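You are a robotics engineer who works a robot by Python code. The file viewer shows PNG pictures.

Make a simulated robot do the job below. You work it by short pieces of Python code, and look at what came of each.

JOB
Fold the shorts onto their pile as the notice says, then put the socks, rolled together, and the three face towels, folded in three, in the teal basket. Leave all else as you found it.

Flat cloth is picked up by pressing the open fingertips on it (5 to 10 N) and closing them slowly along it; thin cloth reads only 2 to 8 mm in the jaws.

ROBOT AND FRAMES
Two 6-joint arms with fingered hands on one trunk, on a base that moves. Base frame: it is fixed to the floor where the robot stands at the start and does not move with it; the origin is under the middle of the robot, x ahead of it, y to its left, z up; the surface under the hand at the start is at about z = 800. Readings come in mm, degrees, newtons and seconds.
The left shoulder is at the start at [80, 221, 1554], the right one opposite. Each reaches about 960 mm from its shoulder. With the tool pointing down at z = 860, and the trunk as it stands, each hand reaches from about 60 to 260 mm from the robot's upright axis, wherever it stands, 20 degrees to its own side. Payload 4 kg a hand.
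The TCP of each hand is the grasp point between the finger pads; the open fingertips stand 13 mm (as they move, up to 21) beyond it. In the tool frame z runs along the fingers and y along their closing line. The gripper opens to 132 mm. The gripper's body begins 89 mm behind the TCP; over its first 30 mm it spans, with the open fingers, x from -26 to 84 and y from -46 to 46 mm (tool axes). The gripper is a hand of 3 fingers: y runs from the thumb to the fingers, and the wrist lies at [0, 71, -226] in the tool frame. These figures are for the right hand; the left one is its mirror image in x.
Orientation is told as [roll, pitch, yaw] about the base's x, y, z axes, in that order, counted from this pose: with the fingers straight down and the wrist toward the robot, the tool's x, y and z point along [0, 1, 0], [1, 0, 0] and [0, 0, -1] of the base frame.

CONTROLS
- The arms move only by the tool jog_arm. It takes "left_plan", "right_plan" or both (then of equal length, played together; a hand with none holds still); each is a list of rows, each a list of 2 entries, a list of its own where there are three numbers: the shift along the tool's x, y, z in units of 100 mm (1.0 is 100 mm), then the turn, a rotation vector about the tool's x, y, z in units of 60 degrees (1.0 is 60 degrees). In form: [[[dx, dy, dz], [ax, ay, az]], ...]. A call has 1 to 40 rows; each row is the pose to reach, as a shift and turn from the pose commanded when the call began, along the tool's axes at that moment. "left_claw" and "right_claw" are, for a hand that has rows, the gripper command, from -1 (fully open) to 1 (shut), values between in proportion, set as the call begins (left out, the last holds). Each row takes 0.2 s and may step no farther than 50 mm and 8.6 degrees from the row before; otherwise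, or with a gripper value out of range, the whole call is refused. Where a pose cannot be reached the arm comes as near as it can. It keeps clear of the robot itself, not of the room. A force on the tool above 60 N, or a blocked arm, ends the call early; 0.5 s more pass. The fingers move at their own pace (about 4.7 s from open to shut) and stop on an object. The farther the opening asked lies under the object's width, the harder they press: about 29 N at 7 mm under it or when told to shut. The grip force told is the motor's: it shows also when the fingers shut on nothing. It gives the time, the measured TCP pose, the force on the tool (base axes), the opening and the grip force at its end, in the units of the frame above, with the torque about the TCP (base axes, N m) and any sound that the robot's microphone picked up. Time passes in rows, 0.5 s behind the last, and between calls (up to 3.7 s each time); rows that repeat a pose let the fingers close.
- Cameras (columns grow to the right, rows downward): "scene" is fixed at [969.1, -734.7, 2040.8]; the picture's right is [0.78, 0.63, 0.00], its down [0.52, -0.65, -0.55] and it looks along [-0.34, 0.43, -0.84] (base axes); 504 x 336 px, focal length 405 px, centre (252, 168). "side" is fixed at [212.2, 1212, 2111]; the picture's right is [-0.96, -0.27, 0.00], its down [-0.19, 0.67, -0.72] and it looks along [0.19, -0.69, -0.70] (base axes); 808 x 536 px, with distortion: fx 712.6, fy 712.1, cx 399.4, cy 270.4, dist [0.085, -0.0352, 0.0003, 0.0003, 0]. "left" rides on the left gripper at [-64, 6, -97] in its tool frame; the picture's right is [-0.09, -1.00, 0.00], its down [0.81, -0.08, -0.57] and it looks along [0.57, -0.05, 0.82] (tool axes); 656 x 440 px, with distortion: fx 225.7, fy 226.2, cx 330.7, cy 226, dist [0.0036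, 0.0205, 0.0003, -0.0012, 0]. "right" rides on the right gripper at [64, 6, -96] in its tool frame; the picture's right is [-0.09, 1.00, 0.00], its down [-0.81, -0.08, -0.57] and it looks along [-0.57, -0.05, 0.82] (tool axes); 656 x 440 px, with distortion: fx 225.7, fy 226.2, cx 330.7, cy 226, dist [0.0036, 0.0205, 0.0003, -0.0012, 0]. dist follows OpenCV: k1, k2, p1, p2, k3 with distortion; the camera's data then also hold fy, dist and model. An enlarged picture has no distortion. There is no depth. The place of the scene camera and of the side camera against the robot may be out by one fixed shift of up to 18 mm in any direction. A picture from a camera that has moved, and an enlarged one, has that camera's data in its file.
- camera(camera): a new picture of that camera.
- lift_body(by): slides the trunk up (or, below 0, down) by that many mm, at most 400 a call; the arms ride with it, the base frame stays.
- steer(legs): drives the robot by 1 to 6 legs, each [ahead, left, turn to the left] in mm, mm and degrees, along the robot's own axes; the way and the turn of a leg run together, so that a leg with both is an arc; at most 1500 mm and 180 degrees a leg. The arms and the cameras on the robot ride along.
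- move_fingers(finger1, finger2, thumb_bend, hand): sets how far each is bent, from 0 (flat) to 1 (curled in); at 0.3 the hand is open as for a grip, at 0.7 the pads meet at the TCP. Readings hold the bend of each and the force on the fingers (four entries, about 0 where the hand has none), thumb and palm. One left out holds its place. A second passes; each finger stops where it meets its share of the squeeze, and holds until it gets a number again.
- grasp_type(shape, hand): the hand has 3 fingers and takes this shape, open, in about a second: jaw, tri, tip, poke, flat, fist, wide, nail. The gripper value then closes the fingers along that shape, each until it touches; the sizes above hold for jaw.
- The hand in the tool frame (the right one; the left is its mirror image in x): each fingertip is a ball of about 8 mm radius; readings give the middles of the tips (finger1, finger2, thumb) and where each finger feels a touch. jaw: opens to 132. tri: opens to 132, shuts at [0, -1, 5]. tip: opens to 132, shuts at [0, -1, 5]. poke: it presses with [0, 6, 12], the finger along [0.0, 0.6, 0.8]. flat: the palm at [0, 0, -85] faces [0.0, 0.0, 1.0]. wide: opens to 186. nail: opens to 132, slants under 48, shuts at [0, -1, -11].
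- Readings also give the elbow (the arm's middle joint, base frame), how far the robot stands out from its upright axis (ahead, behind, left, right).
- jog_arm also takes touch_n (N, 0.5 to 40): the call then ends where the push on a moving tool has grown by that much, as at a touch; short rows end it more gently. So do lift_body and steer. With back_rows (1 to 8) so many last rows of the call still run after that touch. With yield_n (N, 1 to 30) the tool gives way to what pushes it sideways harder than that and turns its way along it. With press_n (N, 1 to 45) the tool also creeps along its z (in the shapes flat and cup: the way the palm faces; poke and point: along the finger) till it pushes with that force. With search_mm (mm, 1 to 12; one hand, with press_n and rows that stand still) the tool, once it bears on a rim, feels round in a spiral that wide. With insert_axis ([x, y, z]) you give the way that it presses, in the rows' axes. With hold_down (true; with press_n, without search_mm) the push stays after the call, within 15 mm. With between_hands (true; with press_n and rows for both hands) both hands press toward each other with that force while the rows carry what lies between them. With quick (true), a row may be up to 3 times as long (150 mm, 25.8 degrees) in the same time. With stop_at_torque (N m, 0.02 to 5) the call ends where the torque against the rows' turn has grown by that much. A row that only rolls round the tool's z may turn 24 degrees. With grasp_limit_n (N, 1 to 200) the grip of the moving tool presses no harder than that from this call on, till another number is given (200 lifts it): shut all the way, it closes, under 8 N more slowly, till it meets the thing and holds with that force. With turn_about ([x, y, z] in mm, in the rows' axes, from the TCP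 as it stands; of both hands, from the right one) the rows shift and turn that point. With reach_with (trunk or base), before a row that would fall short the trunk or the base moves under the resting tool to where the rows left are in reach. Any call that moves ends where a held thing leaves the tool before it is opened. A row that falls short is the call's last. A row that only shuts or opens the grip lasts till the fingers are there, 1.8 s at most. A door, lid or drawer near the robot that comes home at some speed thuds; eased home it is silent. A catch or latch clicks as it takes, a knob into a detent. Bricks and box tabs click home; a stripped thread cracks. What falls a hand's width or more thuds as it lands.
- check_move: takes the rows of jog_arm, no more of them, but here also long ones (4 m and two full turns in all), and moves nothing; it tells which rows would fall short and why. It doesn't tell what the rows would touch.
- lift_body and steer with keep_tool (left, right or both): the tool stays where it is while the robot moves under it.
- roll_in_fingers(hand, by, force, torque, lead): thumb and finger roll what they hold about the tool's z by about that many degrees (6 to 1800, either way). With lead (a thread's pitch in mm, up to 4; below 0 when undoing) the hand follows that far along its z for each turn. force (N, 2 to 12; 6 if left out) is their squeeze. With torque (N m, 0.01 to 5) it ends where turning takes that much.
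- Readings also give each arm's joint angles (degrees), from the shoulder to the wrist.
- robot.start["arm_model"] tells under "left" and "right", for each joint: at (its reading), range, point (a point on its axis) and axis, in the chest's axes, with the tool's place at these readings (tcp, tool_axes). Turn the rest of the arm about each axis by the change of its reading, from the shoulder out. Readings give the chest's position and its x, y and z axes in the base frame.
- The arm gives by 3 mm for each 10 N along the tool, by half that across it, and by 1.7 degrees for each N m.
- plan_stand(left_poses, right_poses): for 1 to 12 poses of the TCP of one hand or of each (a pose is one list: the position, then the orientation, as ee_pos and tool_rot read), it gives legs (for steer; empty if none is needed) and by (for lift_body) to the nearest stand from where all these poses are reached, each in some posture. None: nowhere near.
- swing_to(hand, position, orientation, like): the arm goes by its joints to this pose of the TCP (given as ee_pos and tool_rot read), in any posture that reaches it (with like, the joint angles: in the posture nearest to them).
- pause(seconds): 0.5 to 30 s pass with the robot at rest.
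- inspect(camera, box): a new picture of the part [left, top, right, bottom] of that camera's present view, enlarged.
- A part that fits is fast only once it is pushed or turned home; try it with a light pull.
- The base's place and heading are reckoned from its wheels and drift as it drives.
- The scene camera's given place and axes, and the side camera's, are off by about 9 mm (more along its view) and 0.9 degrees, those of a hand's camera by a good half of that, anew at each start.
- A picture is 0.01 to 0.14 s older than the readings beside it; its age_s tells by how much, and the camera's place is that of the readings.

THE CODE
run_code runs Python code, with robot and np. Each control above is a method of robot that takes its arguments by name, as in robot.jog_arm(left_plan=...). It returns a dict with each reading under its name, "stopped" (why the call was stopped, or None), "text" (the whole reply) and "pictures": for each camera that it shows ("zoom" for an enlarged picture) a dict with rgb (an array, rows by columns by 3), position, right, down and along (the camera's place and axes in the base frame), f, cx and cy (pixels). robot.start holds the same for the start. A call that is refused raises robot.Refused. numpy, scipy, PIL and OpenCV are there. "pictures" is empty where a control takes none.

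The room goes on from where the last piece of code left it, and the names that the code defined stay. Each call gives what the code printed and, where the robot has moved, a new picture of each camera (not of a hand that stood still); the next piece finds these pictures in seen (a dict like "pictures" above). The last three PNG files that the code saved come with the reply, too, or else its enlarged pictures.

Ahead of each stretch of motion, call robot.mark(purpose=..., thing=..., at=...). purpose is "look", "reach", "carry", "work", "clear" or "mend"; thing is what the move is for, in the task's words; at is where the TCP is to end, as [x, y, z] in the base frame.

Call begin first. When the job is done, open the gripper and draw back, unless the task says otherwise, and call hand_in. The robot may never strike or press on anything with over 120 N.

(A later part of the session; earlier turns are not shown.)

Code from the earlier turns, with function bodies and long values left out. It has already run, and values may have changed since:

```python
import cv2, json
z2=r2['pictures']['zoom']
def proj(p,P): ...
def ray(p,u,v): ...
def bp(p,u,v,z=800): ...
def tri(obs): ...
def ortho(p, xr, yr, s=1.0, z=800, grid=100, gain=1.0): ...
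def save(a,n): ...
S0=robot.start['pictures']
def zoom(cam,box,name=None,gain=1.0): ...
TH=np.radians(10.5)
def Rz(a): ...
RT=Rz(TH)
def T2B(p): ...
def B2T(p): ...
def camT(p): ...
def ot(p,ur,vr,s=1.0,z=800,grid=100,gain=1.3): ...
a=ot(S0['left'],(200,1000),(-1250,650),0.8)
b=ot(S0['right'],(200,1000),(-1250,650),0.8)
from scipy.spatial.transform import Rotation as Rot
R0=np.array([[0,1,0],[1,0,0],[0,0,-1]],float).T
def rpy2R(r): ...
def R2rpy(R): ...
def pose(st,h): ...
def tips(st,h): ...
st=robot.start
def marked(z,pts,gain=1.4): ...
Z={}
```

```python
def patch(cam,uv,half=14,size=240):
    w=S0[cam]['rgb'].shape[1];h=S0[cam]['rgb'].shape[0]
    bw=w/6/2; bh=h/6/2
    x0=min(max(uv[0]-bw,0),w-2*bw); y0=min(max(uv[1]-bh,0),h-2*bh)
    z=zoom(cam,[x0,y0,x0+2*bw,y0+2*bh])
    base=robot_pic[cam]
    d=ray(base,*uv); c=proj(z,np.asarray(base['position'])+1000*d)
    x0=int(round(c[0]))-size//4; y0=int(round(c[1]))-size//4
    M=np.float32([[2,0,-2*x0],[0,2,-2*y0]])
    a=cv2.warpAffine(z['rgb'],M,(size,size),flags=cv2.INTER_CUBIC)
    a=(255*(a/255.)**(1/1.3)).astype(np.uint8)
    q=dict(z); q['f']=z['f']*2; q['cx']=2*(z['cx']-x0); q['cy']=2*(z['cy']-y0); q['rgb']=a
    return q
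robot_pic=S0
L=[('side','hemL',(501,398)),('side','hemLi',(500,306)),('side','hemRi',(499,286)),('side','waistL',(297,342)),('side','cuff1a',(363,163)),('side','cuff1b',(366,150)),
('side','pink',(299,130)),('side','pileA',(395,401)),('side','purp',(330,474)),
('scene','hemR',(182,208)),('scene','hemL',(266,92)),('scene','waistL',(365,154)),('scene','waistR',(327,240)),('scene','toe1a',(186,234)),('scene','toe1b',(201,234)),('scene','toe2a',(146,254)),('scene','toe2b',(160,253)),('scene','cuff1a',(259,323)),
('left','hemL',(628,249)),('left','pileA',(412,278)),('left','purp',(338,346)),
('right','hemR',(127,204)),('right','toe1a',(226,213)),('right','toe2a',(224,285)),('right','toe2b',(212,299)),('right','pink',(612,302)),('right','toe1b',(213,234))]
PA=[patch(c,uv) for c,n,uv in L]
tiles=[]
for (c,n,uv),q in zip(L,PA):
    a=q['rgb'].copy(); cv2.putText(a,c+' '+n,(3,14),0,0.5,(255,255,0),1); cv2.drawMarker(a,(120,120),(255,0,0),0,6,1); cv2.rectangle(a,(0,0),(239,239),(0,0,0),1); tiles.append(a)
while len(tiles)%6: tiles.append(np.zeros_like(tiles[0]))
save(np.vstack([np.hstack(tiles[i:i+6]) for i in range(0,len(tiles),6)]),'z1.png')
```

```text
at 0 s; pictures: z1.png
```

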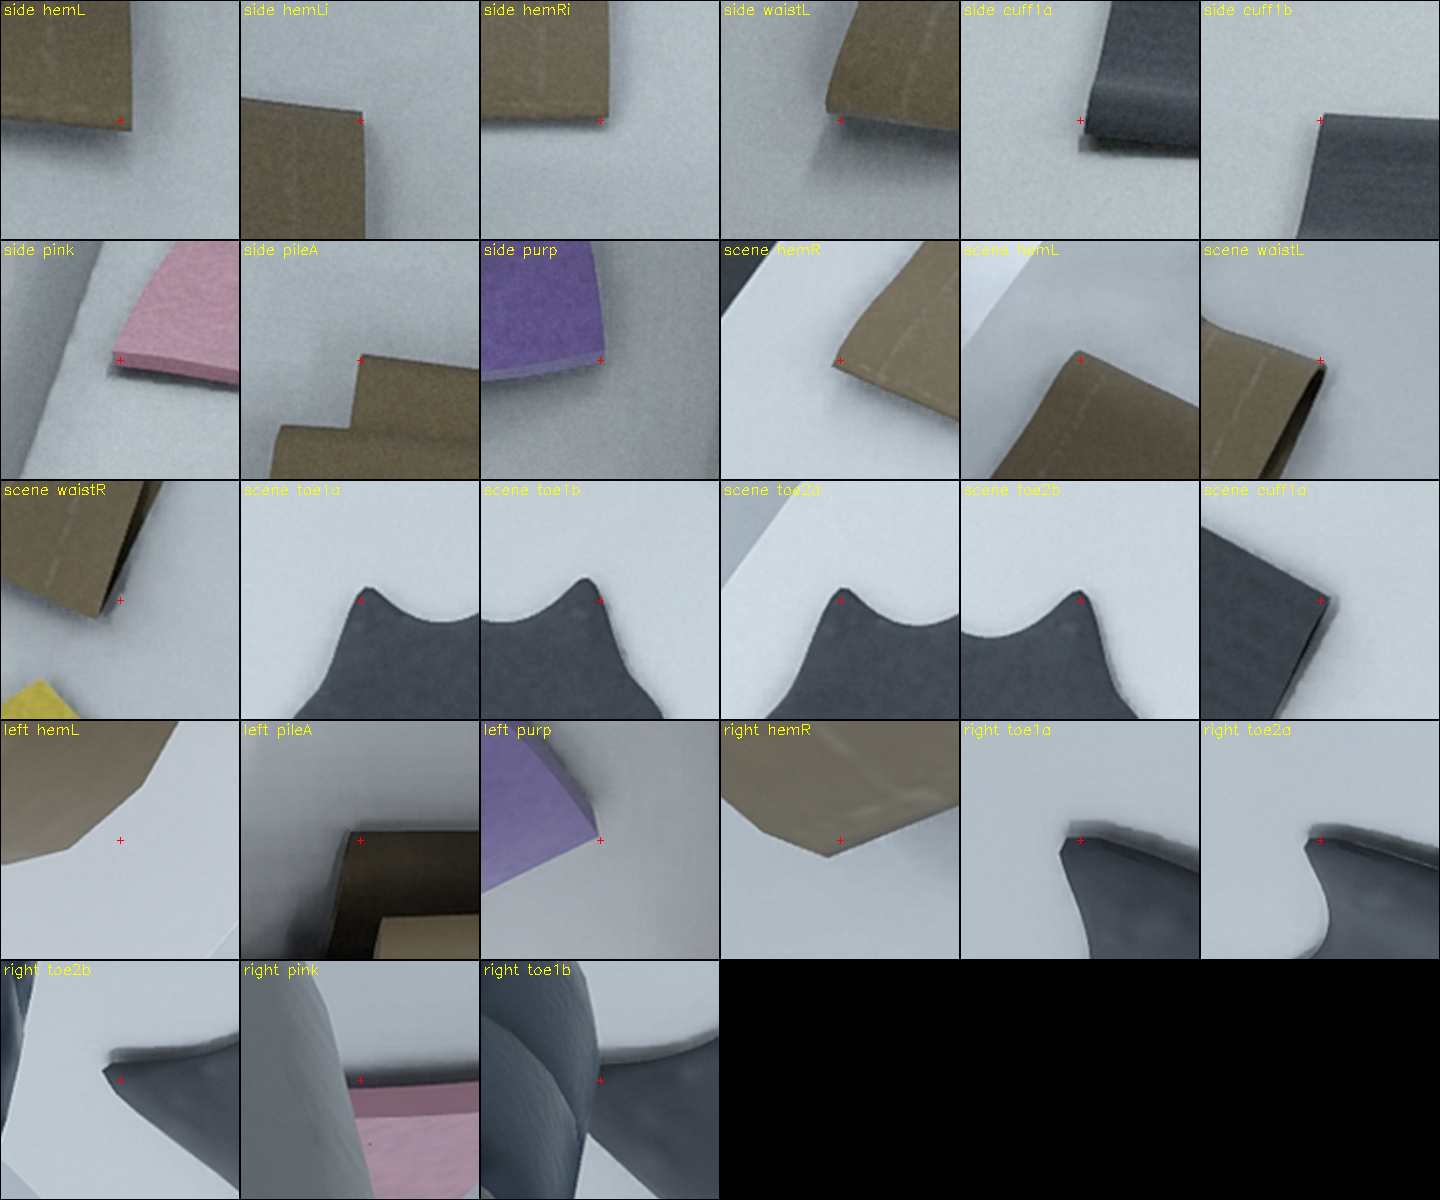

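```python
from scipy.optimize import least_squares
def tile(i,x,y): return (PA[i],x-240*(i%6),y-240*(i//6))
# observations: (camera, picture, u, v, point name or known xyz, sigma mm)
OBS=[]
def ob(cam,t,pt,s=1.5): OBS.append((cam,t[0],t[1],t[2],pt,s))
ob('side',tile(0,131,130),'hemL'); ob('scene',tile(10,1079,351),'hemL'); ob('left',tile(18,85,838),'hemL',5)
ob('side',tile(3,826,108),'waistL'); ob('scene',tile(11,1324,366),'waistL')
ob('side',tile(4,1086,133),'cuff1a'); ob('scene',tile(17,1329,599),'cuff1a')
ob('side',tile(7,361,354),'pileA',2); ob('left',tile(19,380,917),'pileA',3)
ob('side',tile(8,604,351),'purp'); ob('left',tile(20,598,835),'purp',2)
ob('scene',tile(9,834,366),'hemR'); ob('right',tile(21,827,857),'hemR',2)
ob('scene',tile(14,585,579),'toe1b'); ob('right',tile(22,1062,848),'toe1b',2)
ob('scene',tile(16,1079,591),'toe2b'); ob('right',tile(23,1306,845),'toe2b',2)
ob('scene',tile(15,842,589),'toe2a'); ob('right',tile(24,104,1072),'toe2a',2)
tl,tr=tips(st,'left'),tips(st,'right')
ob('side',(Z['sl'],275,274),tl[1],1); ob('side',(Z['sl'],644,324),tl[2],1);ob('side',(Z['sl'],296,235),tl[0],1.5)
ob('side',(Z['sr'],1019-808,326),tr[0],1); ob('side',(Z['sr'],1385-808,365),tr[2],1)
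ob('scene',(Z['cl'],447/1.5,330/1.5),tl[0],1.2); ob('scene',(Z['cl'],477/1.5,298/1.5),tl[1],1.5); ob('scene',(Z['cl'],181/1.5,159/1.5),tl[2],1.2)
ob('scene',(Z['cr'],(1208-756)/1.5,413/1.5),tr[1],1.2); ob('scene',(Z['cr'],(1245-756)/1.5,369/1.5),tr[0],1.5); ob('scene',(Z['cr'],(916-756)/1.5,173/1.5),tr[2],1.2)
ob('left',(S0['left'],195,186),tl[0],1); ob('left',(S0['left'],477,229),tl[2],1); ob('left',(S0['left'],205,226),tl[1],1.5)
ob('right',(S0['right'],1142-656,183),tr[0],1); ob('right',(S0['right'],849-656,230),tr[2],1); ob('right',(S0['right'],1129-656,224),tr[1],1.5)
ZP={'hemL':(4,3),'waistL':(8,4),'cuff1a':(6,3),'hemR':(4,3),'toe1b':(4,3),'toe2b':(4,3),'toe2a':(4,3),'purp':(6,4),'pileA':(20,15)}
CAMS=['scene','side','left','right']
CORR={c:np.zeros(6) for c in CAMS}
def fix(p,cam,c=None):
    c=CORR[cam] if c is None else c
    A=np.stack([p['right'],p['down'],p['along']],1).astype(float)
    q=dict(p); q['position']=np.asarray(p['position'])+A@c[:3]
    A2=A@Rot.from_rotvec(np.radians(c[3:])).as_matrix()
    q['right'],q['down'],q['along']=A2.T
    return q
def bundle(ztab=(800,5)):
    names=sorted({o[4] for o in OBS if isinstance(o[4],str)})
    x0=np.concatenate([np.concatenate([CORR[c] for c in CAMS]),[ztab[0]]]+[bp(*[o[1:4] for o in OBS if isinstance(o[4],str) and o[4]==n][0]) for n in names])
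    def res(x):
        r=[]
        for cam,p,u,v,pt,s in OBS:
            q=fix(p,cam,x[6*CAMS.index(cam):][:6])
            X=x[25+3*names.index(pt):][:3] if isinstance(pt,str) else pt
            d=X-q['position']; r+=list(np.cross(d,ray(q,u,v))/s)
        for i,c in enumerate(CAMS):
            r+=list(x[6*i:6*i+3]/(12 if i<2 else 3.5))+list(x[6*i+3:6*i+6]/(0.6 if i<2 else 0.35))
        r.append((x[24]-ztab[0])/ztab[1])
        for i,n in enumerate(names):
            if n in ZP: r.append((x[25+3*i+2]-x[24]-ZP[n][0])/ZP[n][1])
        return np.array(r)
    s=least_squares(res,x0,loss='soft_l1')
    for i,c in enumerate(CAMS): CORR[c]=s.x[6*i:6*i+6]; print(c,CORR[c].round(2))
    print('table',s.x[24].round(1))
    for i,n in enumerate(names): print(n,B2T(s.x[25+3*i:][:3]).round(0))
    r=res(s.x); print([round(float(np.linalg.norm(r[3*i:3*i+3])*o[5]),1) for i,o in enumerate(OBS)])
bundle()
F0={c:fix(S0[c],c) for c in CAMS}
a=ot(F0['side'],(200,1000),(-1250,650),0.8,z=803); b=ot(F0['scene'],(200,1000),(-1250,650),0.8,z=803)
save(np.vstack([a,b]),'o1.png')
```

```text
scene [-11.26  -2.76  14.37   1.03   0.26   0.37]
side [-0.92  5.01 10.76 -0.18  0.29  0.48]
left [-5.83 -1.4  -1.46 -0.07 -0.36  0.21]
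right [-1.02 -1.77  1.25 -0.09 -0.23  0.18]
table 801.0
cuff1a [ 689. -630.  806.]
hemL [286. 211. 807.]
hemR [ 281. -422.  807.]
pileA [517. 243. 819.]
purp [632. 417. 805.]
toe1b [ 383. -466.  804.]
toe2a [ 270. -608.  804.]
toe2b [ 307. -585.  804.]
waistL [763.  88. 811.]
[0.3, 0.6, 5.2, 0.7, 0.7, 0.3, 0.3, 0.1, 0.2, 0.2, 0.5, 0.5, 1.2, 0.2, 0.3, 0.3, 0.7, 0.4, 0.9, 0.2, 0.6, 0.3, 0.2, 0.2, 0.8, 1.2, 2.9, 1.2, 1.2, 1.7, 0.5, 0.3, 0.6, 0.3, 0.5, 0.2]
at 0 s; pictures: o1.png
```

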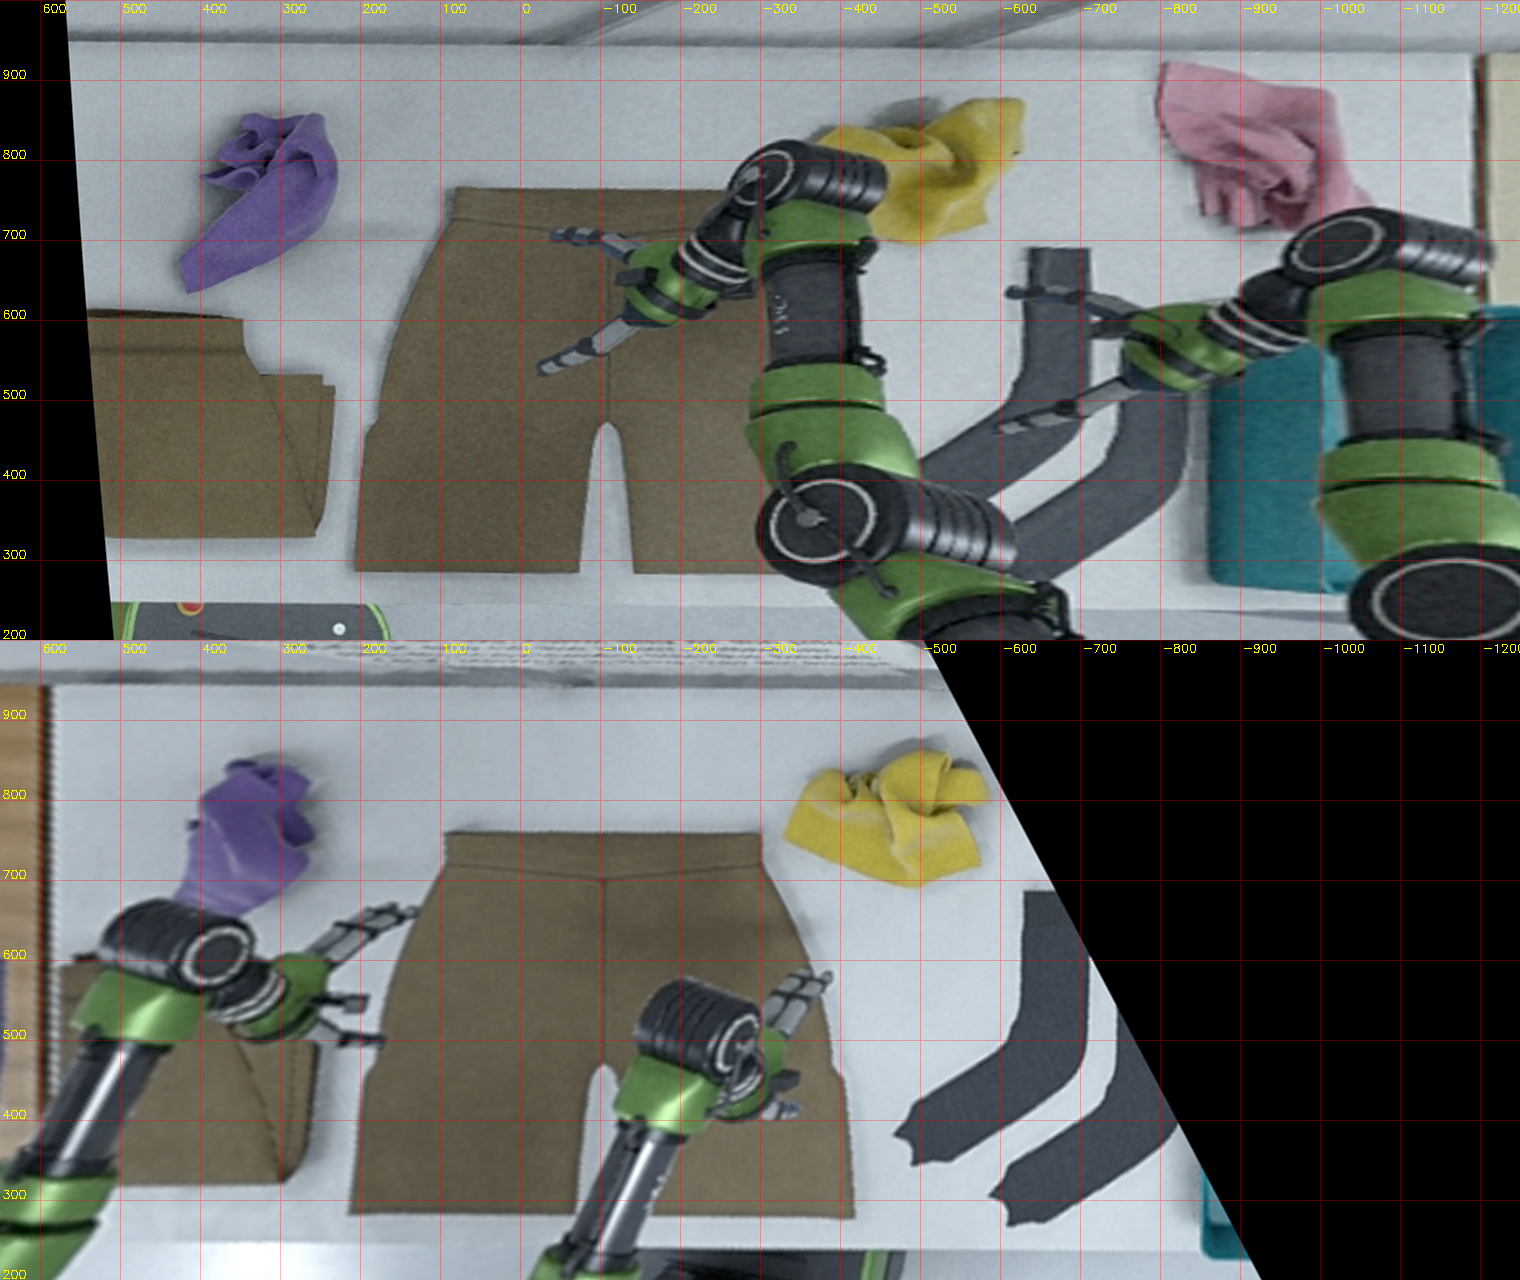

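```python
TH=np.radians(10.1); RT=Rz(TH)
AM=robot.start['arm_model']
JI=[0,1,3,4,5,6]
def rodr(a,t):
    K=np.array([[0,-a[2],a[1]],[a[2],0,-a[0]],[-a[1],a[0],0]]); return np.eye(3)+np.sin(t)*K+(1-np.cos(t))*K@K
MD={}
for h in ['left','right']:
    m=AM[h]; MD[h]=dict(at=np.array(m['at'])[JI],rng=np.array(m['range'])[JI],pt=np.array(m['point'])[JI],ax=np.array([np.array(m['axis'][i])/np.linalg.norm(m['axis'][i]) for i in JI]),tcp=np.array(m['tcp']),R=Rot.from_matrix(np.array(m['tool_axes']).T).as_matrix())
def fk(h,q):
    m=MD[h]; R=np.eye(3); t=np.zeros(3); pts=[];axs=[]
    for i in range(6):
        pts.append(R@m['pt'][i]+t); axs.append(R@m['ax'][i])
        Ri=rodr(m['ax'][i],np.radians(q[i]-m['at'][i]))
        t=t+R@(m['pt'][i]-Ri@m['pt'][i]); R=R@Ri
    return R@m['tcp']+t,R@m['R'],np.array(pts),np.array(axs)
def ik(h,p,R,q0,it=60):
    m=MD[h]; q=np.array(q0,float)
    for k in range(it):
        p1,R1,pts,axs=fk(h,q)
        e=np.concatenate([p-p1,200*Rot.from_matrix(R@R1.T).as_rotvec()])
        if np.linalg.norm(e)<0.3: break
        J=np.vstack([np.cross(axs,p1-pts).T,200*axs.T])
        dq=np.degrees(np.linalg.solve(J.T@J+25*np.eye(6),J.T@e)); mx=np.abs(dq).max()
        if mx>15: dq*=15/mx
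        q=np.clip(q+dq,m['rng'][:,0],m['rng'][:,1])
    return q,np.linalg.norm(e)
def chest(st): return np.array(st['chest position'],float),np.array(st['chest axes'],float).T
def q6(st,h): return np.array(st[h+'_joint angles'])[JI]
# orientation in the table frame: yaw about the vertical, then tilt (rotation vector in table axes, degrees)
def RO(yaw,tilt=(0,0,0)): return RT@Rot.from_rotvec(np.radians(tilt)).as_matrix()@Rz(np.radians(yaw))@R0
c0,C0=chest(st)
for h,sg in [('left',1),('right',-1)][:1]:
  for cz in [1554,1400]:
    print('chest z',cz)
    for yaw in [0,30,60,90,135,180,-30,-60,-90,-135]:
        row=[]
        for x in [250,350,450,550,650,750,850]:
            p=np.array([x,sg*150,810-cz]); R=Rz(np.radians(yaw))@R0
            best=None
            for q0 in [MD[h]['at'],[0,20,60,60,-90,60],[0,20,60,-60,-90,-60],[0,20,60,0,-30,170],[0,20,60,0,-30,-170]]:
                q,e=ik(h,p,R,q0)
                if e<1 and (best is None or abs(q[3])<abs(best[3])): best=q
            row.append('      -        ' if best is None else '%4d %4d %4d '%tuple(best[3:]))
        print('%5d'%yaw,'|'.join(row))
```

```text
chest z 1554
    0   11 -109   16 |   8 -110   11 |   6 -105    8 |      -        |      -        |      -        |      -        
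   30   24 -102   37 |  23 -104   35 |  21 -100   32 |      -        |      -        |      -        |      -        
   60   34  -90   56 |  34  -92   57 |  34  -90   55 |      -        |      -        |      -        |      -        
   90   42  -73   75 |  41  -75   78 |  41  -75   77 |  43  -68   71 |      -        |      -        |      -        
  135   38  -36  119 |  36  -43  119 |  36  -45  119 |  38  -43  114 |      -        |      -        |      -        
  180  -37  -36 -119 | -22  -33 -145 | -15  -33 -156 | -12  -30 -161 |      -        |      -        |      -        
  -30   -3 -111   -5 |  -8 -110  -12 | -10 -104  -15 |      -        |      -        |      -        |      -        
  -60  -18 -106  -27 | -23 -104  -36 | -25  -98  -38 |      -        |      -        |      -        |      -        
  -90  -30  -97  -47 | -34  -92  -57 | -36  -87  -61 | -39  -73  -55 |      -        |      -        |      -        
 -135  -42  -72  -75 | -42  -65  -90 | -42  -60  -96 | -44  -53  -96 |      -        |      -        |      -        
chest z 1400
    0       -        |      -        |      -        |      -        |      -        |      -        |      -        
   30       -        |      -        |      -        |      -        |      -        |      -        |      -        
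   60   37 -110   71 |  38 -114   72 |  38 -113   72 |  36 -109   68 |  34  -96   58 |      -        |      -        
   90   39  -91   91 |  40  -95   94 |  40  -96   95 |  40  -93   92 |  40  -85   86 |      -        |      -        
  135   26  -55  135 |  26  -64  135 |  27  -68  135 |  27  -67  133 |  29  -62  129 |      -        |      -        
  180  -26  -55 -136 | -14  -57 -156 |  -9  -59 -164 |  -7  -58 -168 |  -6  -52 -169 |  -7  -36 -168 |      -        
  -30       -        |      -        |      -        |      -        |      -        |      -        |      -        
  -60       -        |      -        |      -        |      -        |      -        |      -        |      -        
  -90       -        | -38 -113  -73 | -39 -109  -78 | -39 -102  -78 | -38  -91  -73 |      -        |      -        
 -135  -39  -90  -91 | -38  -84 -107 | -36  -81 -114 | -35  -76 -116 | -35  -69 -114 |      -        |      -
at 0 s; pictures: none, as the robot has not moved
```

```python
za=zoom('side',[480,200,808,536],'z1.png',1.6)
zc=zoom('scene',[60,0,300,230],'z2.png',1.6)
zd=zoom('left',[540,230,656,440],'z3.png',1.3)
```

```text
at 0 s; pictures: z1.png, z2.png, z3.png
```

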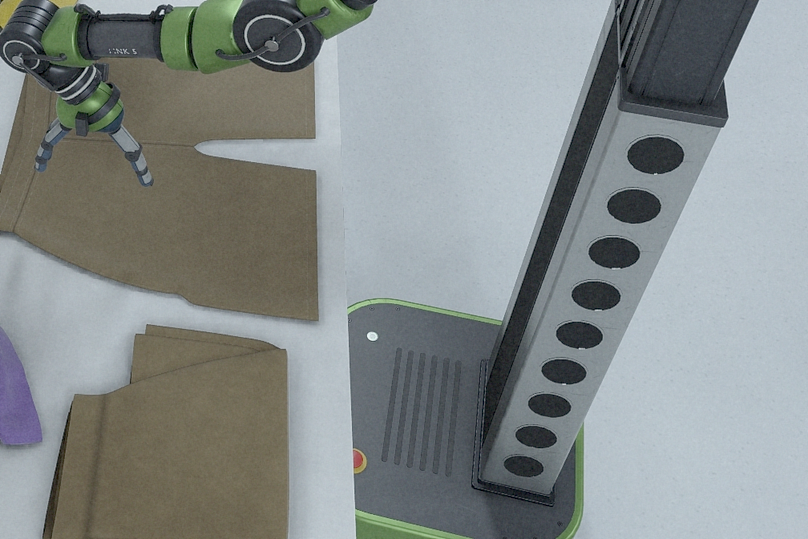

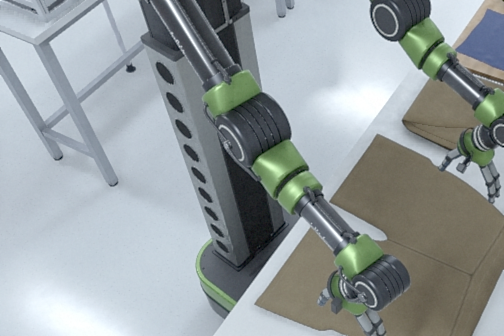

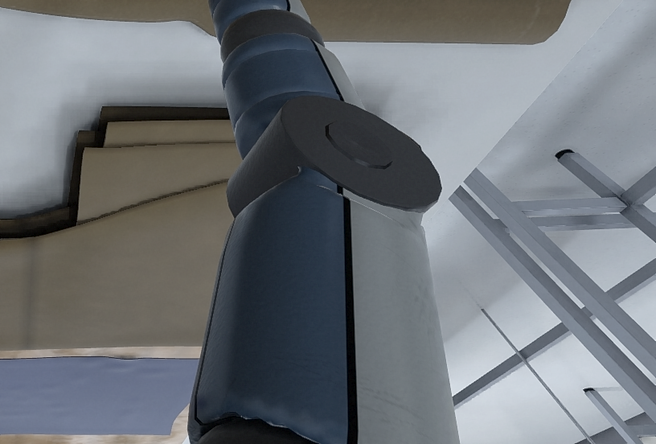

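```python
fa=fix(za,'side'); fc=fix(zc,'scene')
for z in [200,250,300]:
    print(z,[bp(fa,*q,z).round(0)[:2].tolist() for q in [(473,488),(554,505),(481,360),(583,480),(372,298)]],[bp(fc,*q,z).round(0)[:2].tolist() for q in [(213,250),(240,270),(287,226)]])
def segd(a0,a1,b0,b1):
    t=np.linspace(0,1,9)[:,None]; A=a0+t*(a1-a0); B=b0+t*(b1-b0)
    return np.linalg.norm(A[:,None]-B[None],axis=2).min()
def caps(h,q):
    p,R,pts,axs=fk(h,q); sg=1 if h=='right' else -1
    palm=p+R@[0,0,-115]
    return [(pts[1],pts[2],65),(pts[2],pts[4],55),(pts[4],palm,52),(palm,p,30),(palm,p+R@[64*sg,6,-96],22)]
def clear(ql,qr):
    A=caps('left',ql);B=caps('right',qr)
    return min(segd(a[0],a[1],b[0],b[1])-a[2]-b[2] for a in A for b in B)
def standT(u,v,hd,cz):
    # chest pose in base frame for a stand given in the table frame
    C=RT@Rz(np.radians(hd)); c=T2B([u,v,0]); c[2]=cz
    return c+C@[5,0,0],C
SEEDS=[[0,20,60,0,-90,0],[0,20,60,40,-90,80],[0,20,60,-40,-90,-80],[0,20,60,20,-60,150],[0,20,60,-20,-60,-150]]
def ikpath(h,poses,cC,q0=None):
    c,C=cC; out=[];worst=0
    for i,(p,R) in enumerate(poses):
        pl=C.T@(p-c);Rl=C.T@R
        if q0 is None:
            for s in SEEDS:
                q,e=ik(h,pl,Rl,s)
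                if e<1: break
        else: q,e=ik(h,pl,Rl,q0)
        q0=q; out.append(q); worst=max(worst,e)
    return np.array(out),worst
def margin(h,Q):
    r=MD[h]['rng']; return np.minimum(Q-r[:,0],r[:,1]-Q).min(0)
for n,uv in [('hemL',(286,211)),('hemR',(281,-422)),('waistL',(763,88)),('waistR',(759,-300))]:
    print(n,B2T(Rz(np.radians(10.5))@[*uv,0]).round(0))
a=ot(F0['scene'],(230,830),(-480,620),1.4,z=805,grid=50)
save(a,'o1.png')
```

```text
200 [[-67.0, 98.0], [-206.0, 94.0], [-63.0, -176.0], [-254.0, 32.0], [159.0, -269.0]] [[-225.0, -107.0], [-84.0, -107.0], [-83.0, 146.0]]
250 [[-59.0, 128.0], [-195.0, 123.0], [-56.0, -140.0], [-242.0, 63.0], [161.0, -230.0]] [[-193.0, -124.0], [-56.0, -125.0], [-55.0, 122.0]]
300 [[-52.0, 157.0], [-184.0, 153.0], [-49.0, -103.0], [-230.0, 94.0], [162.0, -191.0]] [[-161.0, -141.0], [-28.0, -142.0], [-27.0, 98.0]]
hemL [285. 213.   0.]
hemR [ 284. -420.    0.]
waistL [762.  93.   0.]
waistR [ 761. -295.    0.]
at 0 s; pictures: o1.png
```

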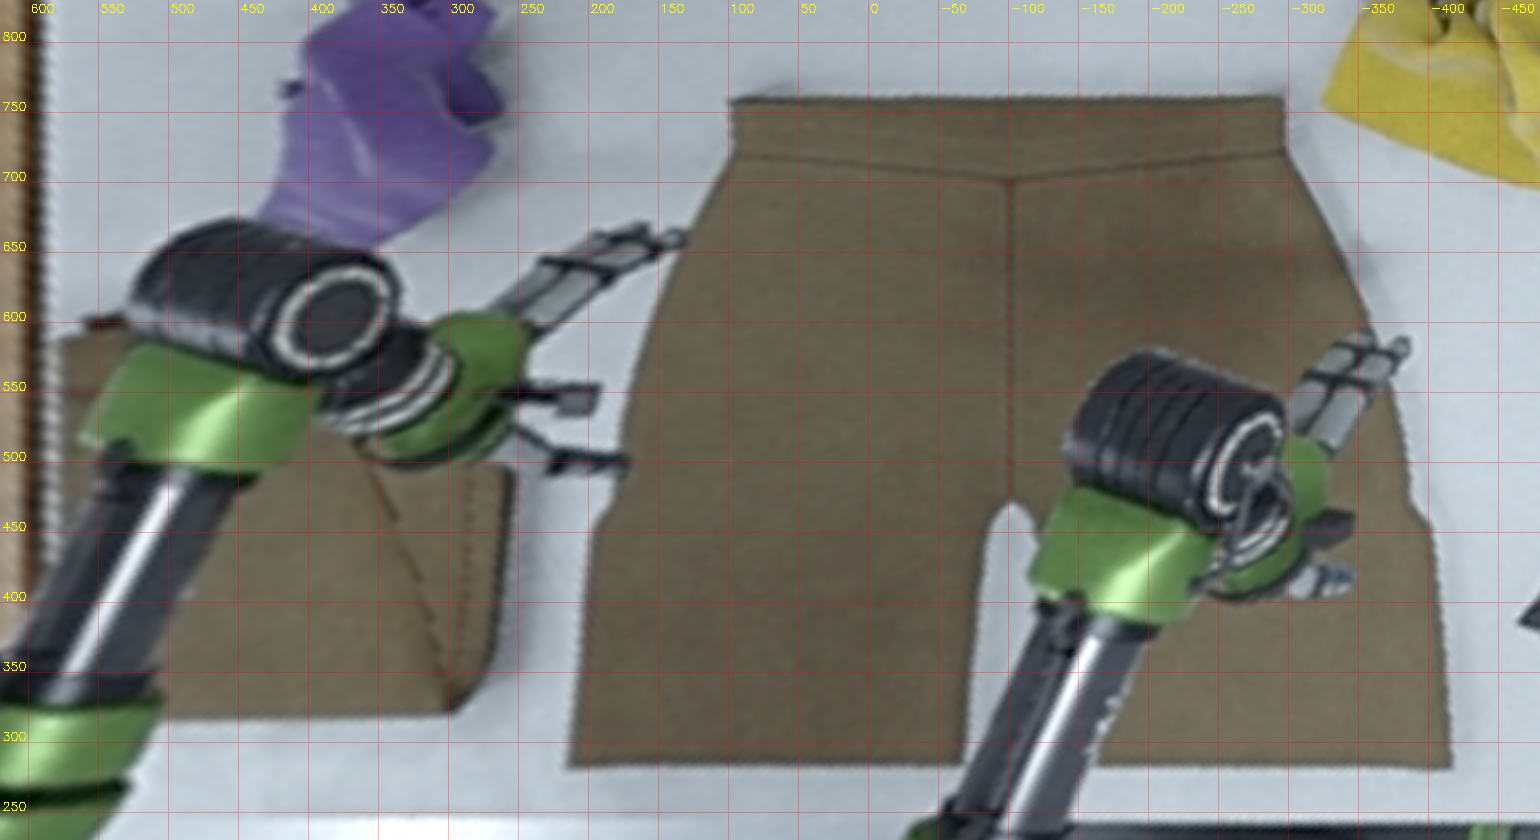

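```python
import itertools,time
VC=-102
def foldpath(u,v0,yaw,n=8,hfac=0.62,tilt=45,tf=0):
    r=v0-VC; out=[]
    for t in np.linspace(0,1,n+1):
        a=np.pi*t
        out.append((T2B([u,VC+r*np.cos(a),812+hfac*r*np.sin(a)+12*t]),RO(yaw,(tilt*t,0,0))))
    return out
res=[]
t0=time.time()
for asg in ['A','B']:
  for yl,yr in itertools.product([90,-90],[90,-90]):
    for su,sv,hd,cz in itertools.product([80,150],[-250,-100,50],[-25,0,25],[1420,1500]):
        cC=standT(su,sv,hd,cz)
        far,near=(735,65),(315,180)
        pl=foldpath(*(far if asg=='A' else near),yl,n=4); pr=foldpath(*(near if asg=='A' else far),yr,n=4)
        Ql,el=ikpath('left',pl,cC)
        if el>1: continue
        Qr,er=ikpath('right',pr,cC)
        if er>1: continue
        cl=min(clear(a,b) for a,b in zip(Ql,Qr))
        res.append((round(cl),asg,yl,yr,su,sv,hd,cz,round(margin('left',Ql).min()),round(margin('right',Qr).min())))
print(time.time()-t0)
for r in sorted(res,reverse=True)[:30]: print(r)
```

```text
28.61213183403015
at 0 s; pictures: none, as the robot has not moved
```

```python
np.set_printoptions(suppress=True,precision=1,linewidth=160)
def ikbest(h,p,R,cC):
    c,C=cC; best=None
    for s in SEEDS:
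        q,e=ik(h,C.T@(p-c),C.T@R,s,30)
        if best is None or e<best[1]: best=(q,e)
        if e<1: break
    return best
for cz in [1420,1500]:
  cC=standT(150,-100,0,cz)
  for h in ['left','right']:
    for nm,g in [('far',(735,65)),('near',(315,180))]:
      for yaw in [90,-90]:
        print(cz,h,nm,yaw,[(round(e),q.round().astype(int).tolist()) for q,e in [ikbest(h,p,R,cC) for p,R in foldpath(*g,yaw,n=2)]])
```

```text
1420 left far 90 [(0, [2, 20, 69, 40, -90, 88]), (0, [-26, 30, 74, 16, -95, 118]), (78, [-44, 60, 3, -3, -64, 135])]
1420 left far -90 [(0, [-14, 23, 65, -39, -97, -78]), (13, [-37, 46, 36, -53, -115, -64]), (161, [-46, 49, 17, -46, -115, -41])]
1420 left near 90 [(28, [57, -35, 123, 24, -115, 39]), (0, [-71, -11, 139, 6, -112, 164]), (11, [-82, 57, 3, -1, -64, 172])]
1420 left near -90 [(0, [-8, -46, 126, -40, -88, -78]), (336, [-90, 19, 102, -107, -115, -105]), (125, [-82, 49, 17, -18, -115, -15])]
1420 right far 90 [(54, [-42, 59, 2, -27, -89, -40]), (0, [-21, 27, 79, -17, -111, -74]), (0, [7, 21, 67, 5, -89, -97])]
1420 right far -90 [(0, [-32, 41, 34, 40, -58, 105]), (0, [-8, 20, 79, 62, -88, 102]), (0, [17, 45, 5, 75, -100, 48])]
1420 right near 90 [(23, [-82, 35, 44, -6, -115, -10]), (165, [-69, -17, 147, -12, -115, -31]), (0, [64, -29, 119, 2, -94, -154])]
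1420 right near -90 [(0, [-79, 9, 85, 9, -54, 166]), (14, [-38, -44, 147, 50, -66, 124]), (304, [86, -7, 96, 43, -115, 43])]
1500 left far 90 [(0, [2, 24, 48, 41, -78, 78]), (0, [-26, 30, 60, 16, -83, 115]), (111, [-43, 46, 21, -1, -66, 133])]
1500 left far -90 [(0, [-14, 28, 42, -39, -84, -67]), (23, [-37, 47, 23, -48, -109, -52]), (205, [-46, 44, 17, -54, -107, -55])]
1500 left near 90 [(0, [57, -32, 107, 22, -109, 34]), (0, [-71, -17, 130, 6, -96, 162]), (52, [-82, 51, 4, -1, -59, 172])]
1500 left near -90 [(0, [-8, -42, 111, -40, -79, -70]), (348, [-92, 9, 110, -56, -115, -56]), (141, [-80, 50, 2, -15, -108, -10])]
1500 right far 90 [(89, [-42, 44, 23, -26, -92, -43]), (0, [-21, 26, 66, -16, -99, -70]), (0, [7, 26, 46, 5, -72, -98])]
1500 right far -90 [(34, [-32, 46, 11, 48, -43, 91]), (0, [-8, 21, 65, 63, -81, 90]), (50, [17, 42, 2, 73, -97, 42])]
1500 right near 90 [(18, [-82, 50, 2, -5, -91, -7]), (67, [-67, -24, 136, -8, -115, -27]), (0, [64, -26, 103, 2, -82, -155])]
1500 right near -90 [(0, [-79, 11, 68, 11, -40, 163]), (0, [-38, -44, 135, 56, -57, 111]), (192, [77, -5, 74, 27, -115, 26])]
at 0 s; pictures: none, as the robot has not moved
```

```python
GEO={}
for h in ['left','right']:
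    m=MD[h]; p,R,pts,axs=fk(h,np.zeros(6))
    GEO[h]=dict(p=p,R=R,pts=pts,axs=axs)
    print(h,p,R.round(3).tolist(),pts.round(1).tolist(),axs.round(3).tolist())
```

```text
left [ 168.8  221.1 -934.7] [[-0.0, 0.764, 0.645], [1.0, 0.0, -0.0], [-0.0, 0.645, -0.764]] [[74.1, 221.5, 103.9], [74.5, 221.5, 0.3], [113.8, 221.3, -374.6], [76.3, 221.3, -484.1], [77.1, 221.2, -716.7], [77.4, 221.1, -786.7]] [[-0.003, 0.0, 1.0], [0.0, -1.0, 0.0], [0.0, -1.0, 0.0], [-0.004, 0.0, 1.0], [0.0, -1.0, 0.0], [-0.004, 0.0, 1.0]]
right [ 168.6 -220.6 -934.4] [[0.0, 0.764, 0.645], [1.0, 0.0, -0.0], [-0.0, 0.645, -0.764]] [[74.1, -220.2, 104.1], [74.5, -220.2, 0.5], [113.8, -220.3, -374.4], [76.2, -220.4, -483.9], [77.0, -220.5, -716.5], [77.3, -220.5, -786.5]] [[0.003, -0.0, -1.0], [-0.0, -1.0, 0.0], [-0.0, -1.0, 0.0], [0.003, -0.0, -1.0], [0.0, -1.0, 0.0], [0.004, -0.0, -1.0]]
at 0 s; pictures: none, as the robot has not moved
```

```python
from scipy.optimize import differential_evolution
RZ0=Rot.from_matrix(GEO['left']['R']).as_matrix(); WT=RZ0.T@np.array([91.7,0,-218.0])
L1=np.hypot(39.3,374.9); A1=np.arctan2(39.3,374.9); L2=np.hypot(36.7,342.1); A2=np.arctan2(-36.7,342.1)
def vRz(a):
    c,s=np.cos(a),np.sin(a); o=np.zeros(a.shape+(3,3)); o[...,0,0]=c;o[...,0,1]=-s;o[...,1,0]=s;o[...,1,1]=c;o[...,2,2]=1; return o
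def vRy(a):
    c,s=np.cos(a),np.sin(a); o=np.zeros(a.shape+(3,3)); o[...,0,0]=c;o[...,0,2]=s;o[...,2,0]=-s;o[...,2,2]=c;o[...,1,1]=1; return o
def aik(h,P,R,cC,flip=False):
    c,C=cC; s=1 if h=='left' else -1
    P=(np.asarray(P)-c)@C; R=C.T@np.asarray(R)
    W=P-R@WT; S=np.array([74.5,s*221,0.4]); d=W-S
    a1=np.arctan2(d[:,1],d[:,0]); r=np.hypot(d[:,0],d[:,1]); D=np.hypot(r,d[:,2])
    ce=np.clip((D*D-L1*L1-L2*L2)/(2*L1*L2),-1,1); e=np.arccos(ce)
    up=np.arctan2(r,-d[:,2])-np.arctan2(L2*np.sin(e),L1+L2*ce)
    q2=up-A1; q3=e+A1-A2
    M=np.swapaxes(vRz(a1)@vRy(-(q2+q3)),1,2)@R@RZ0.T
    b=np.arccos(np.clip(M[:,2,2],-1,1)); a4=np.arctan2(M[:,1,2],M[:,0,2]); a6=np.arctan2(M[:,2,1],-M[:,2,0])
    if flip: b=-b; a4=(a4+2*np.pi)%(2*np.pi)-np.pi; a6=(a6+2*np.pi)%(2*np.pi)-np.pi
    Q=np.degrees(np.stack([s*a1,q2,q3,s*np.unwrap(a4),-b,s*np.unwrap(a6)],1))
    E=S+np.stack([L1*np.sin(up)*np.cos(a1),L1*np.sin(up)*np.sin(a1),-L1*np.cos(up)],1)
    rg=MD[h]['rng']; mg=np.minimum(Q-rg[:,0],rg[:,1]-Q); mg[:,2]=np.minimum(147-Q[:,2],(L1+L2-D)/2)
    palm=P+R@np.array([0,0,-115.]); cam=P+R@np.array([-64.*s,6,-96])
    t=lambda a,b,n:a[:,None]+np.linspace(0,1,n)[None,:,None]*(b-a)[:,None]
    pts=np.concatenate([t(np.broadcast_to(S,E.shape),E,6),t(E,W,7)[:,1:],t(W,palm,3)[:,1:],t(palm,P,4)[:,1:],cam[:,None]],1)
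    return Q,mg,pts
RAD=np.array([65]*6+[55]*5+[60]+[48,52]+[36,28,18]+[22.])
def selfclear(pl,pr):
    d=np.linalg.norm(pl[:,:,None]-pr[:,None],axis=3)-RAD[:,None]-RAD[None]
    return d.min((1,2))
def colclear(p):
    lo=np.array([-230,-125,-2000]);hi=np.array([-55,125,100])
    return (np.linalg.norm(np.maximum(np.maximum(lo-p[:,3:],p[:,3:]-hi),0),axis=2)-RAD[3:]).min(1)
def vRO(yaw,tilt):
    return RT@Rot.from_rotvec(np.radians(tilt)).as_matrix()@vRz(np.radians(yaw))@R0
cC0=chest(st)
for h in ['left','right']:
    p,R=pose(st,h); print(aik(h,[p],[R],cC0)[0],q6(st,h))
def foldp(u,v0,y0,y1,tu,tv,n=8,hfac=0.62):
    t=np.linspace(0,1,n+1); a=np.pi*t; r=v0-VC
    P=T2B(np.stack([u+0*t,VC+r*np.cos(a),812+hfac*r*np.sin(a)+10*t],1))
    return P,vRO(y0+(y1-y0)*t,np.stack([tu*t,tv*t,0*t],1))
far,near=(735,70),(320,185)
def ev(x,asg,sl,sr,tu):
    cC=standT(*x[:4])
    Pl,Rl=foldp(*(far if asg=='A' else near),sl*90+x[4],sl*90+x[5],tu,x[8]); Pr,Rr=foldp(*(near if asg=='A' else far),sr*90+x[6],sr*90+x[7],tu,x[9])
    Ql,ml,pl=aik('left',Pl,Rl,cC); Qr,mr,pr=aik('right',Pr,Rr,cC)
    return ml.min(),mr.min(),min(selfclear(pl,pr).min(),colclear(pl).min(),colclear(pr).min())
for tu in [0,25]:
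  for asg in 'AB':
    for sl,sr in itertools.product([1,-1],[1,-1]):
        def f(x):
            a,b,c=ev(x,asg,sl,sr,tu); return -min(a,b,c/5,10)+0.002*np.abs(x[4:]).sum()
        s=differential_evolution(f,[(0,160),(-500,250),(-45,45),(1250,1580)]+[(-20,20)]*4+[(-20,20)]*2,maxiter=25,popsize=6,seed=1,polish=False)
        print(tu,asg,sl,sr,s.x.round(0),np.array(ev(s.x,asg,sl,sr,tu)))
```

```text
[[  -4.9   37.6   36.2    3.4 -113.9    5.1]] [  -4.9   36.    39.5    3.4 -115.4    5.3]
[[   9.    42.7   31.7   -6.3 -114.1   -9.4]] [   9.1   40.8   35.7   -6.5 -115.9   -9.8]
0 A 1 1 [ 157.  124.  -45. 1525.   -4.    0.   17.   18.  -10.   -3.] [-0.3 -0.4 -4.2]
0 A 1 -1 [ 149.   17.  -38. 1562.  -13.   18.  -19.    4.   -9.  -13.] [ 5.6  6.2 27.4]
0 A -1 1 [  47.  -26.  -43. 1454.   12.  -19.   19.   11.  -11.  -16.] [ -0.9  -6.8 -38.3]
0 A -1 -1 [ 143. -123.  -36. 1532.   18.  -15.  -18.  -13.    5.  -15.] [1.8 3.3 8.3]
0 B 1 1 [ 145.  -28.   23. 1508.    1.   -6.   12.   -8.  -19.   15.] [ 2.9  3.7 12.9]
0 B 1 -1 [ 117. -180.   34. 1498.   19.   -4.   -2.   14.  -14.   18.] [ 9.3  9.  48.7]
0 B -1 1 [  24. -141.   44. 1431.  -13.  -12.    8.    9.  -20.   12.] [ -7.5  -7.7 -30.1]
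0 B -1 -1 [  66. -249.   45. 1481.  -18.  -19.  -11.    8.  -15.   11.] [1.8 1.3 5.1]
25 A 1 1 [ 116.   -3.  -42. 1510.  -15.    0.   19.    9.   -8.  -16.] [-0.8 -1.1 -7.6]
25 A 1 -1 [ 135.  -58.  -40. 1530.  -19.   12.  -17.  -12.    0.  -17.] [4.2 2.1 9.7]
25 A -1 1 [ 104.  -49.  -44. 1441.  -15.  -19.   16.   13.  -19.  -14.] [-11.1 -10.8 -47.2]
25 A -1 -1 [ 128. -209.  -35. 1441.   13.  -12.  -18.   -9.    5.  -16.] [ -4.3  -1.2 -23.4]
25 B 1 1 [ 141. -155.   31. 1447.   16.    3.   18.    5.  -12.   16.] [ 4.9 -1.  -3.1]
25 B 1 -1 [ 101. -190.   32. 1475.   19.  -10.    0.   -9.  -19.   18.] [ 8.3  5.  20.8]
25 B -1 1 [  12. -200.   44. 1346.  -19.  -20.   18.  -10.  -14.    6.] [-10.7  -7.  -51.2]
25 B -1 -1 [  50. -278.   44. 1452.  -19.  -20.  -10.   -7.  -20.   -3.] [ -4.1  -3.8 -16.6]
at 0 s; pictures: none, as the robot has not moved
```

```python
def half(u,v0,y0,y1,tu0,tu1,tv0,tv1,va,vb,n=4,hfac=0.62):
    r=v0-VC; a=np.linspace(np.arccos(np.clip((va-VC)/r,-1,1)),np.arccos(np.clip((vb-VC)/r,-1,1)),n+1); t=np.linspace(0,1,n+1)
    P=T2B(np.stack([u+0*t,VC+r*np.cos(a),818+hfac*r*np.sin(a)],1))
    return P,vRO(y0+(y1-y0)*t,np.stack([tu0+(tu1-tu0)*t,tv0+(tv1-tv0)*t,0*t],1))
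def ev2(x,asg,sl,sr,tu,det=False):
    su,sv,hd,cz,s=x[:5]; out=[]
    for ph in [0,1]:
        cC=standT(su,sv-ph*s,hd,cz); D={}
        for h,sg,g,y0,y1,tv in [('left',sl,far if asg=='A' else near,x[5],x[6],x[9]),('right',sr,near if asg=='A' else far,x[7],x[8],x[10])]:
            ym=(y0+y1)/2
            if ph==0: P,R=half(*g,sg*90+y0,sg*90+ym,0,tu/2,0,tv,g[1],VC+s/2)
            else: P,R=half(*g,sg*90+ym,sg*90+y1,tu/2,tu,tv,tv/2,VC-s/2,2*VC-g[1])
            D[h]=aik(h,P,R,cC)
            if det: print(h,ph,D[h][0].round(0)[[0,-1]].tolist())
        out.append([D['left'][1].min(),D['right'][1].min(),min(selfclear(D['left'][2],D['right'][2]).min(),colclear(D['left'][2]).min(),colclear(D['right'][2]).min())])
    return np.min(out,0)
for tu in [15]:
  for asg in 'AB':
    for sl,sr in itertools.product([1,-1],[1,-1]):
        def f(x):
            a,b,c=ev2(x,asg,sl,sr,tu); return -min(a,b,c/5,12)+0.01*np.abs(x[5:]).sum()+0.03*abs(x[2])
        s=differential_evolution(f,[(0,150),(-300,250),(-35,35),(1250,1580),(100,250)]+[(-20,20)]*4+[(-25,10)]*2,maxiter=40,popsize=6,seed=1,polish=False)
        print(tu,asg,sl,sr,s.x.round(0),np.array(ev2(s.x,asg,sl,sr,tu)))
```

```text
15 A 1 1 [ 149.  140.  -35. 1575.  245.    5.    0.   16.   14.  -16.  -21.] [ 9.6  9.5 46.1]
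15 A 1 -1 [ 142.  -26.  -21. 1566.  249.  -14.    2.   -6.  -10.    1.  -13.] [12.1 17.5 64.1]
15 A -1 1 [ 113.   11.  -35. 1520.  243.    3.  -10.   20.   17.  -18.  -21.] [ 7.9  1.4 11.9]
15 A -1 -1 [ 120.  -94.  -29. 1509.  236.   15.  -13.  -10.   -1.    8.  -20.] [ 8.5 14.2 36.3]
15 B 1 1 [ 139.   88.   18. 1529.  247.   -4.   -8.   16.  -11.  -21.    8.] [15.7 14.3 58.5]
15 B 1 -1 [  91.  -60.   29. 1518.  235.    0.   -2.   -4.   -1.  -17.    6.] [20.3 12.7 62.4]
15 B -1 1 [   5.   -7.   34. 1452.  250.  -17.  -19.   14.    3.  -19.    4.] [-2.2 -0.9 23.2]
15 B -1 -1 [  41. -249.   34. 1391.  242.  -15.  -20.  -17.    4.  -21.    7.] [ 4.9  4.6 63.4]
at 0 s; pictures: none, as the robot has not moved
```

```python
for x in [[142,-26,-21,1566,249,-14,2,-6,-10,1,-13],[130,-20,-20,1540,240,-10,0,-5,-10,0,-12],[130,20,-10.1,1540,250,-10,0,-5,-10,0,-12],[130,-20,-20,1540,240,0,0,0,0,0,-12]]:
    print(x,ev2(np.array(x,float),'A',1,-1,15,True))
zn=fix(z,'side'); zn2=fix(z2,'scene')
# notice corners: side zoom (305,265) top-left, (370,517) bottom-left ; scene zoom
print('top-left',[B2T(tri([(zn,305,265),(zn2,463,10)])[0]),tri([(zn,305,265),(zn2,463,10)])[1]])
for zz in [950,1000,1050,1100,1150]: print(zz,B2T(bp(zn,370,517,zz)),B2T(bp(zn,493,222,zz)))
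```

```text
left 0 [[19.0, 20.0, 43.0, 40.0, -78.0, 64.0], [10.0, 14.0, 68.0, 33.0, -81.0, 91.0]]
right 0 [[-86.0, 11.0, 57.0, 24.0, -32.0, 145.0], [-77.0, -25.0, 117.0, 17.0, -44.0, 143.0]]
left 1 [[10.0, 14.0, 68.0, 33.0, -81.0, 91.0], [0.0, 22.0, 43.0, 28.0, -58.0, 99.0]]
right 1 [[-77.0, -25.0, 117.0, 17.0, -44.0, 143.0], [-19.0, -27.0, 88.0, 64.0, -66.0, 66.0]]
[142, -26, -21, 1566, 249, -14, 2, -6, -10, 1, -13] [13.  18.2 62.2]
left 0 [[17.0, 19.0, 50.0, 41.0, -79.0, 71.0], [8.0, 15.0, 71.0, 33.0, -83.0, 95.0]]
right 0 [[-83.0, 9.0, 65.0, 23.0, -38.0, 145.0], [-72.0, -25.0, 122.0, 20.0, -50.0, 139.0]]
left 1 [[8.0, 15.0, 71.0, 33.0, -83.0, 95.0], [-2.0, 23.0, 45.0, 27.0, -62.0, 101.0]]
right 1 [[-72.0, -25.0, 122.0, 20.0, -50.0, 139.0], [-13.0, -28.0, 93.0, 60.0, -72.0, 68.0]]
[130, -20, -20, 1540, 240, -10, 0, -5, -10, 0, -12] [15.1 20.5 42.1]
left 0 [[1.0, 30.0, 32.0, 44.0, -69.0, 71.0], [-8.0, 24.0, 57.0, 33.0, -76.0, 96.0]]
right 0 [[-76.0, -1.0, 76.0, 20.0, -38.0, 150.0], [-65.0, -34.0, 127.0, 19.0, -45.0, 141.0]]
left 1 [[-8.0, 24.0, 57.0, 33.0, -76.0, 96.0], [-16.0, 42.0, 12.0, 31.0, -47.0, 96.0]]
right 1 [[-65.0, -34.0, 127.0, 19.0, -45.0, 141.0], [14.0, -32.0, 95.0, 55.0, -85.0, 58.0]]
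[130, 20, -10.1, 1540, 250, -10, 0, -5, -10, 0, -12] [-3.8 16.5 -9.6]
left 0 [[18.0, 17.0, 54.0, 42.0, -74.0, 79.0], [7.0, 14.0, 73.0, 32.0, -80.0, 99.0]]
right 0 [[-83.0, 9.0, 64.0, 28.0, -40.0, 137.0], [-70.0, -24.0, 121.0, 26.0, -55.0, 129.0]]
left 1 [[7.0, 14.0, 73.0, 32.0, -80.0, 99.0], [-2.0, 23.0, 45.0, 27.0, -62.0, 101.0]]
right 1 [[-70.0, -24.0, 121.0, 26.0, -55.0, 129.0], [-13.0, -26.0, 93.0, 57.0, -79.0, 62.0]]
[130, -20, -20, 1540, 240, 0, 0, 0, 0, 0, -12] [15.1 24.1 28. ]
Traceback (most recent call last):
  File "code17", line 4, in <module>
    zn=fix(z,'side'); zn2=fix(z2,'scene')
  File "code8", line 28, in fix
    A=np.stack([p['right'],p['down'],p['along']],1).astype(float)
                ~^^^^^^^^^
TypeError: 'int' object is not subscriptable
at 0 s; pictures: none, as the robot has not moved
```

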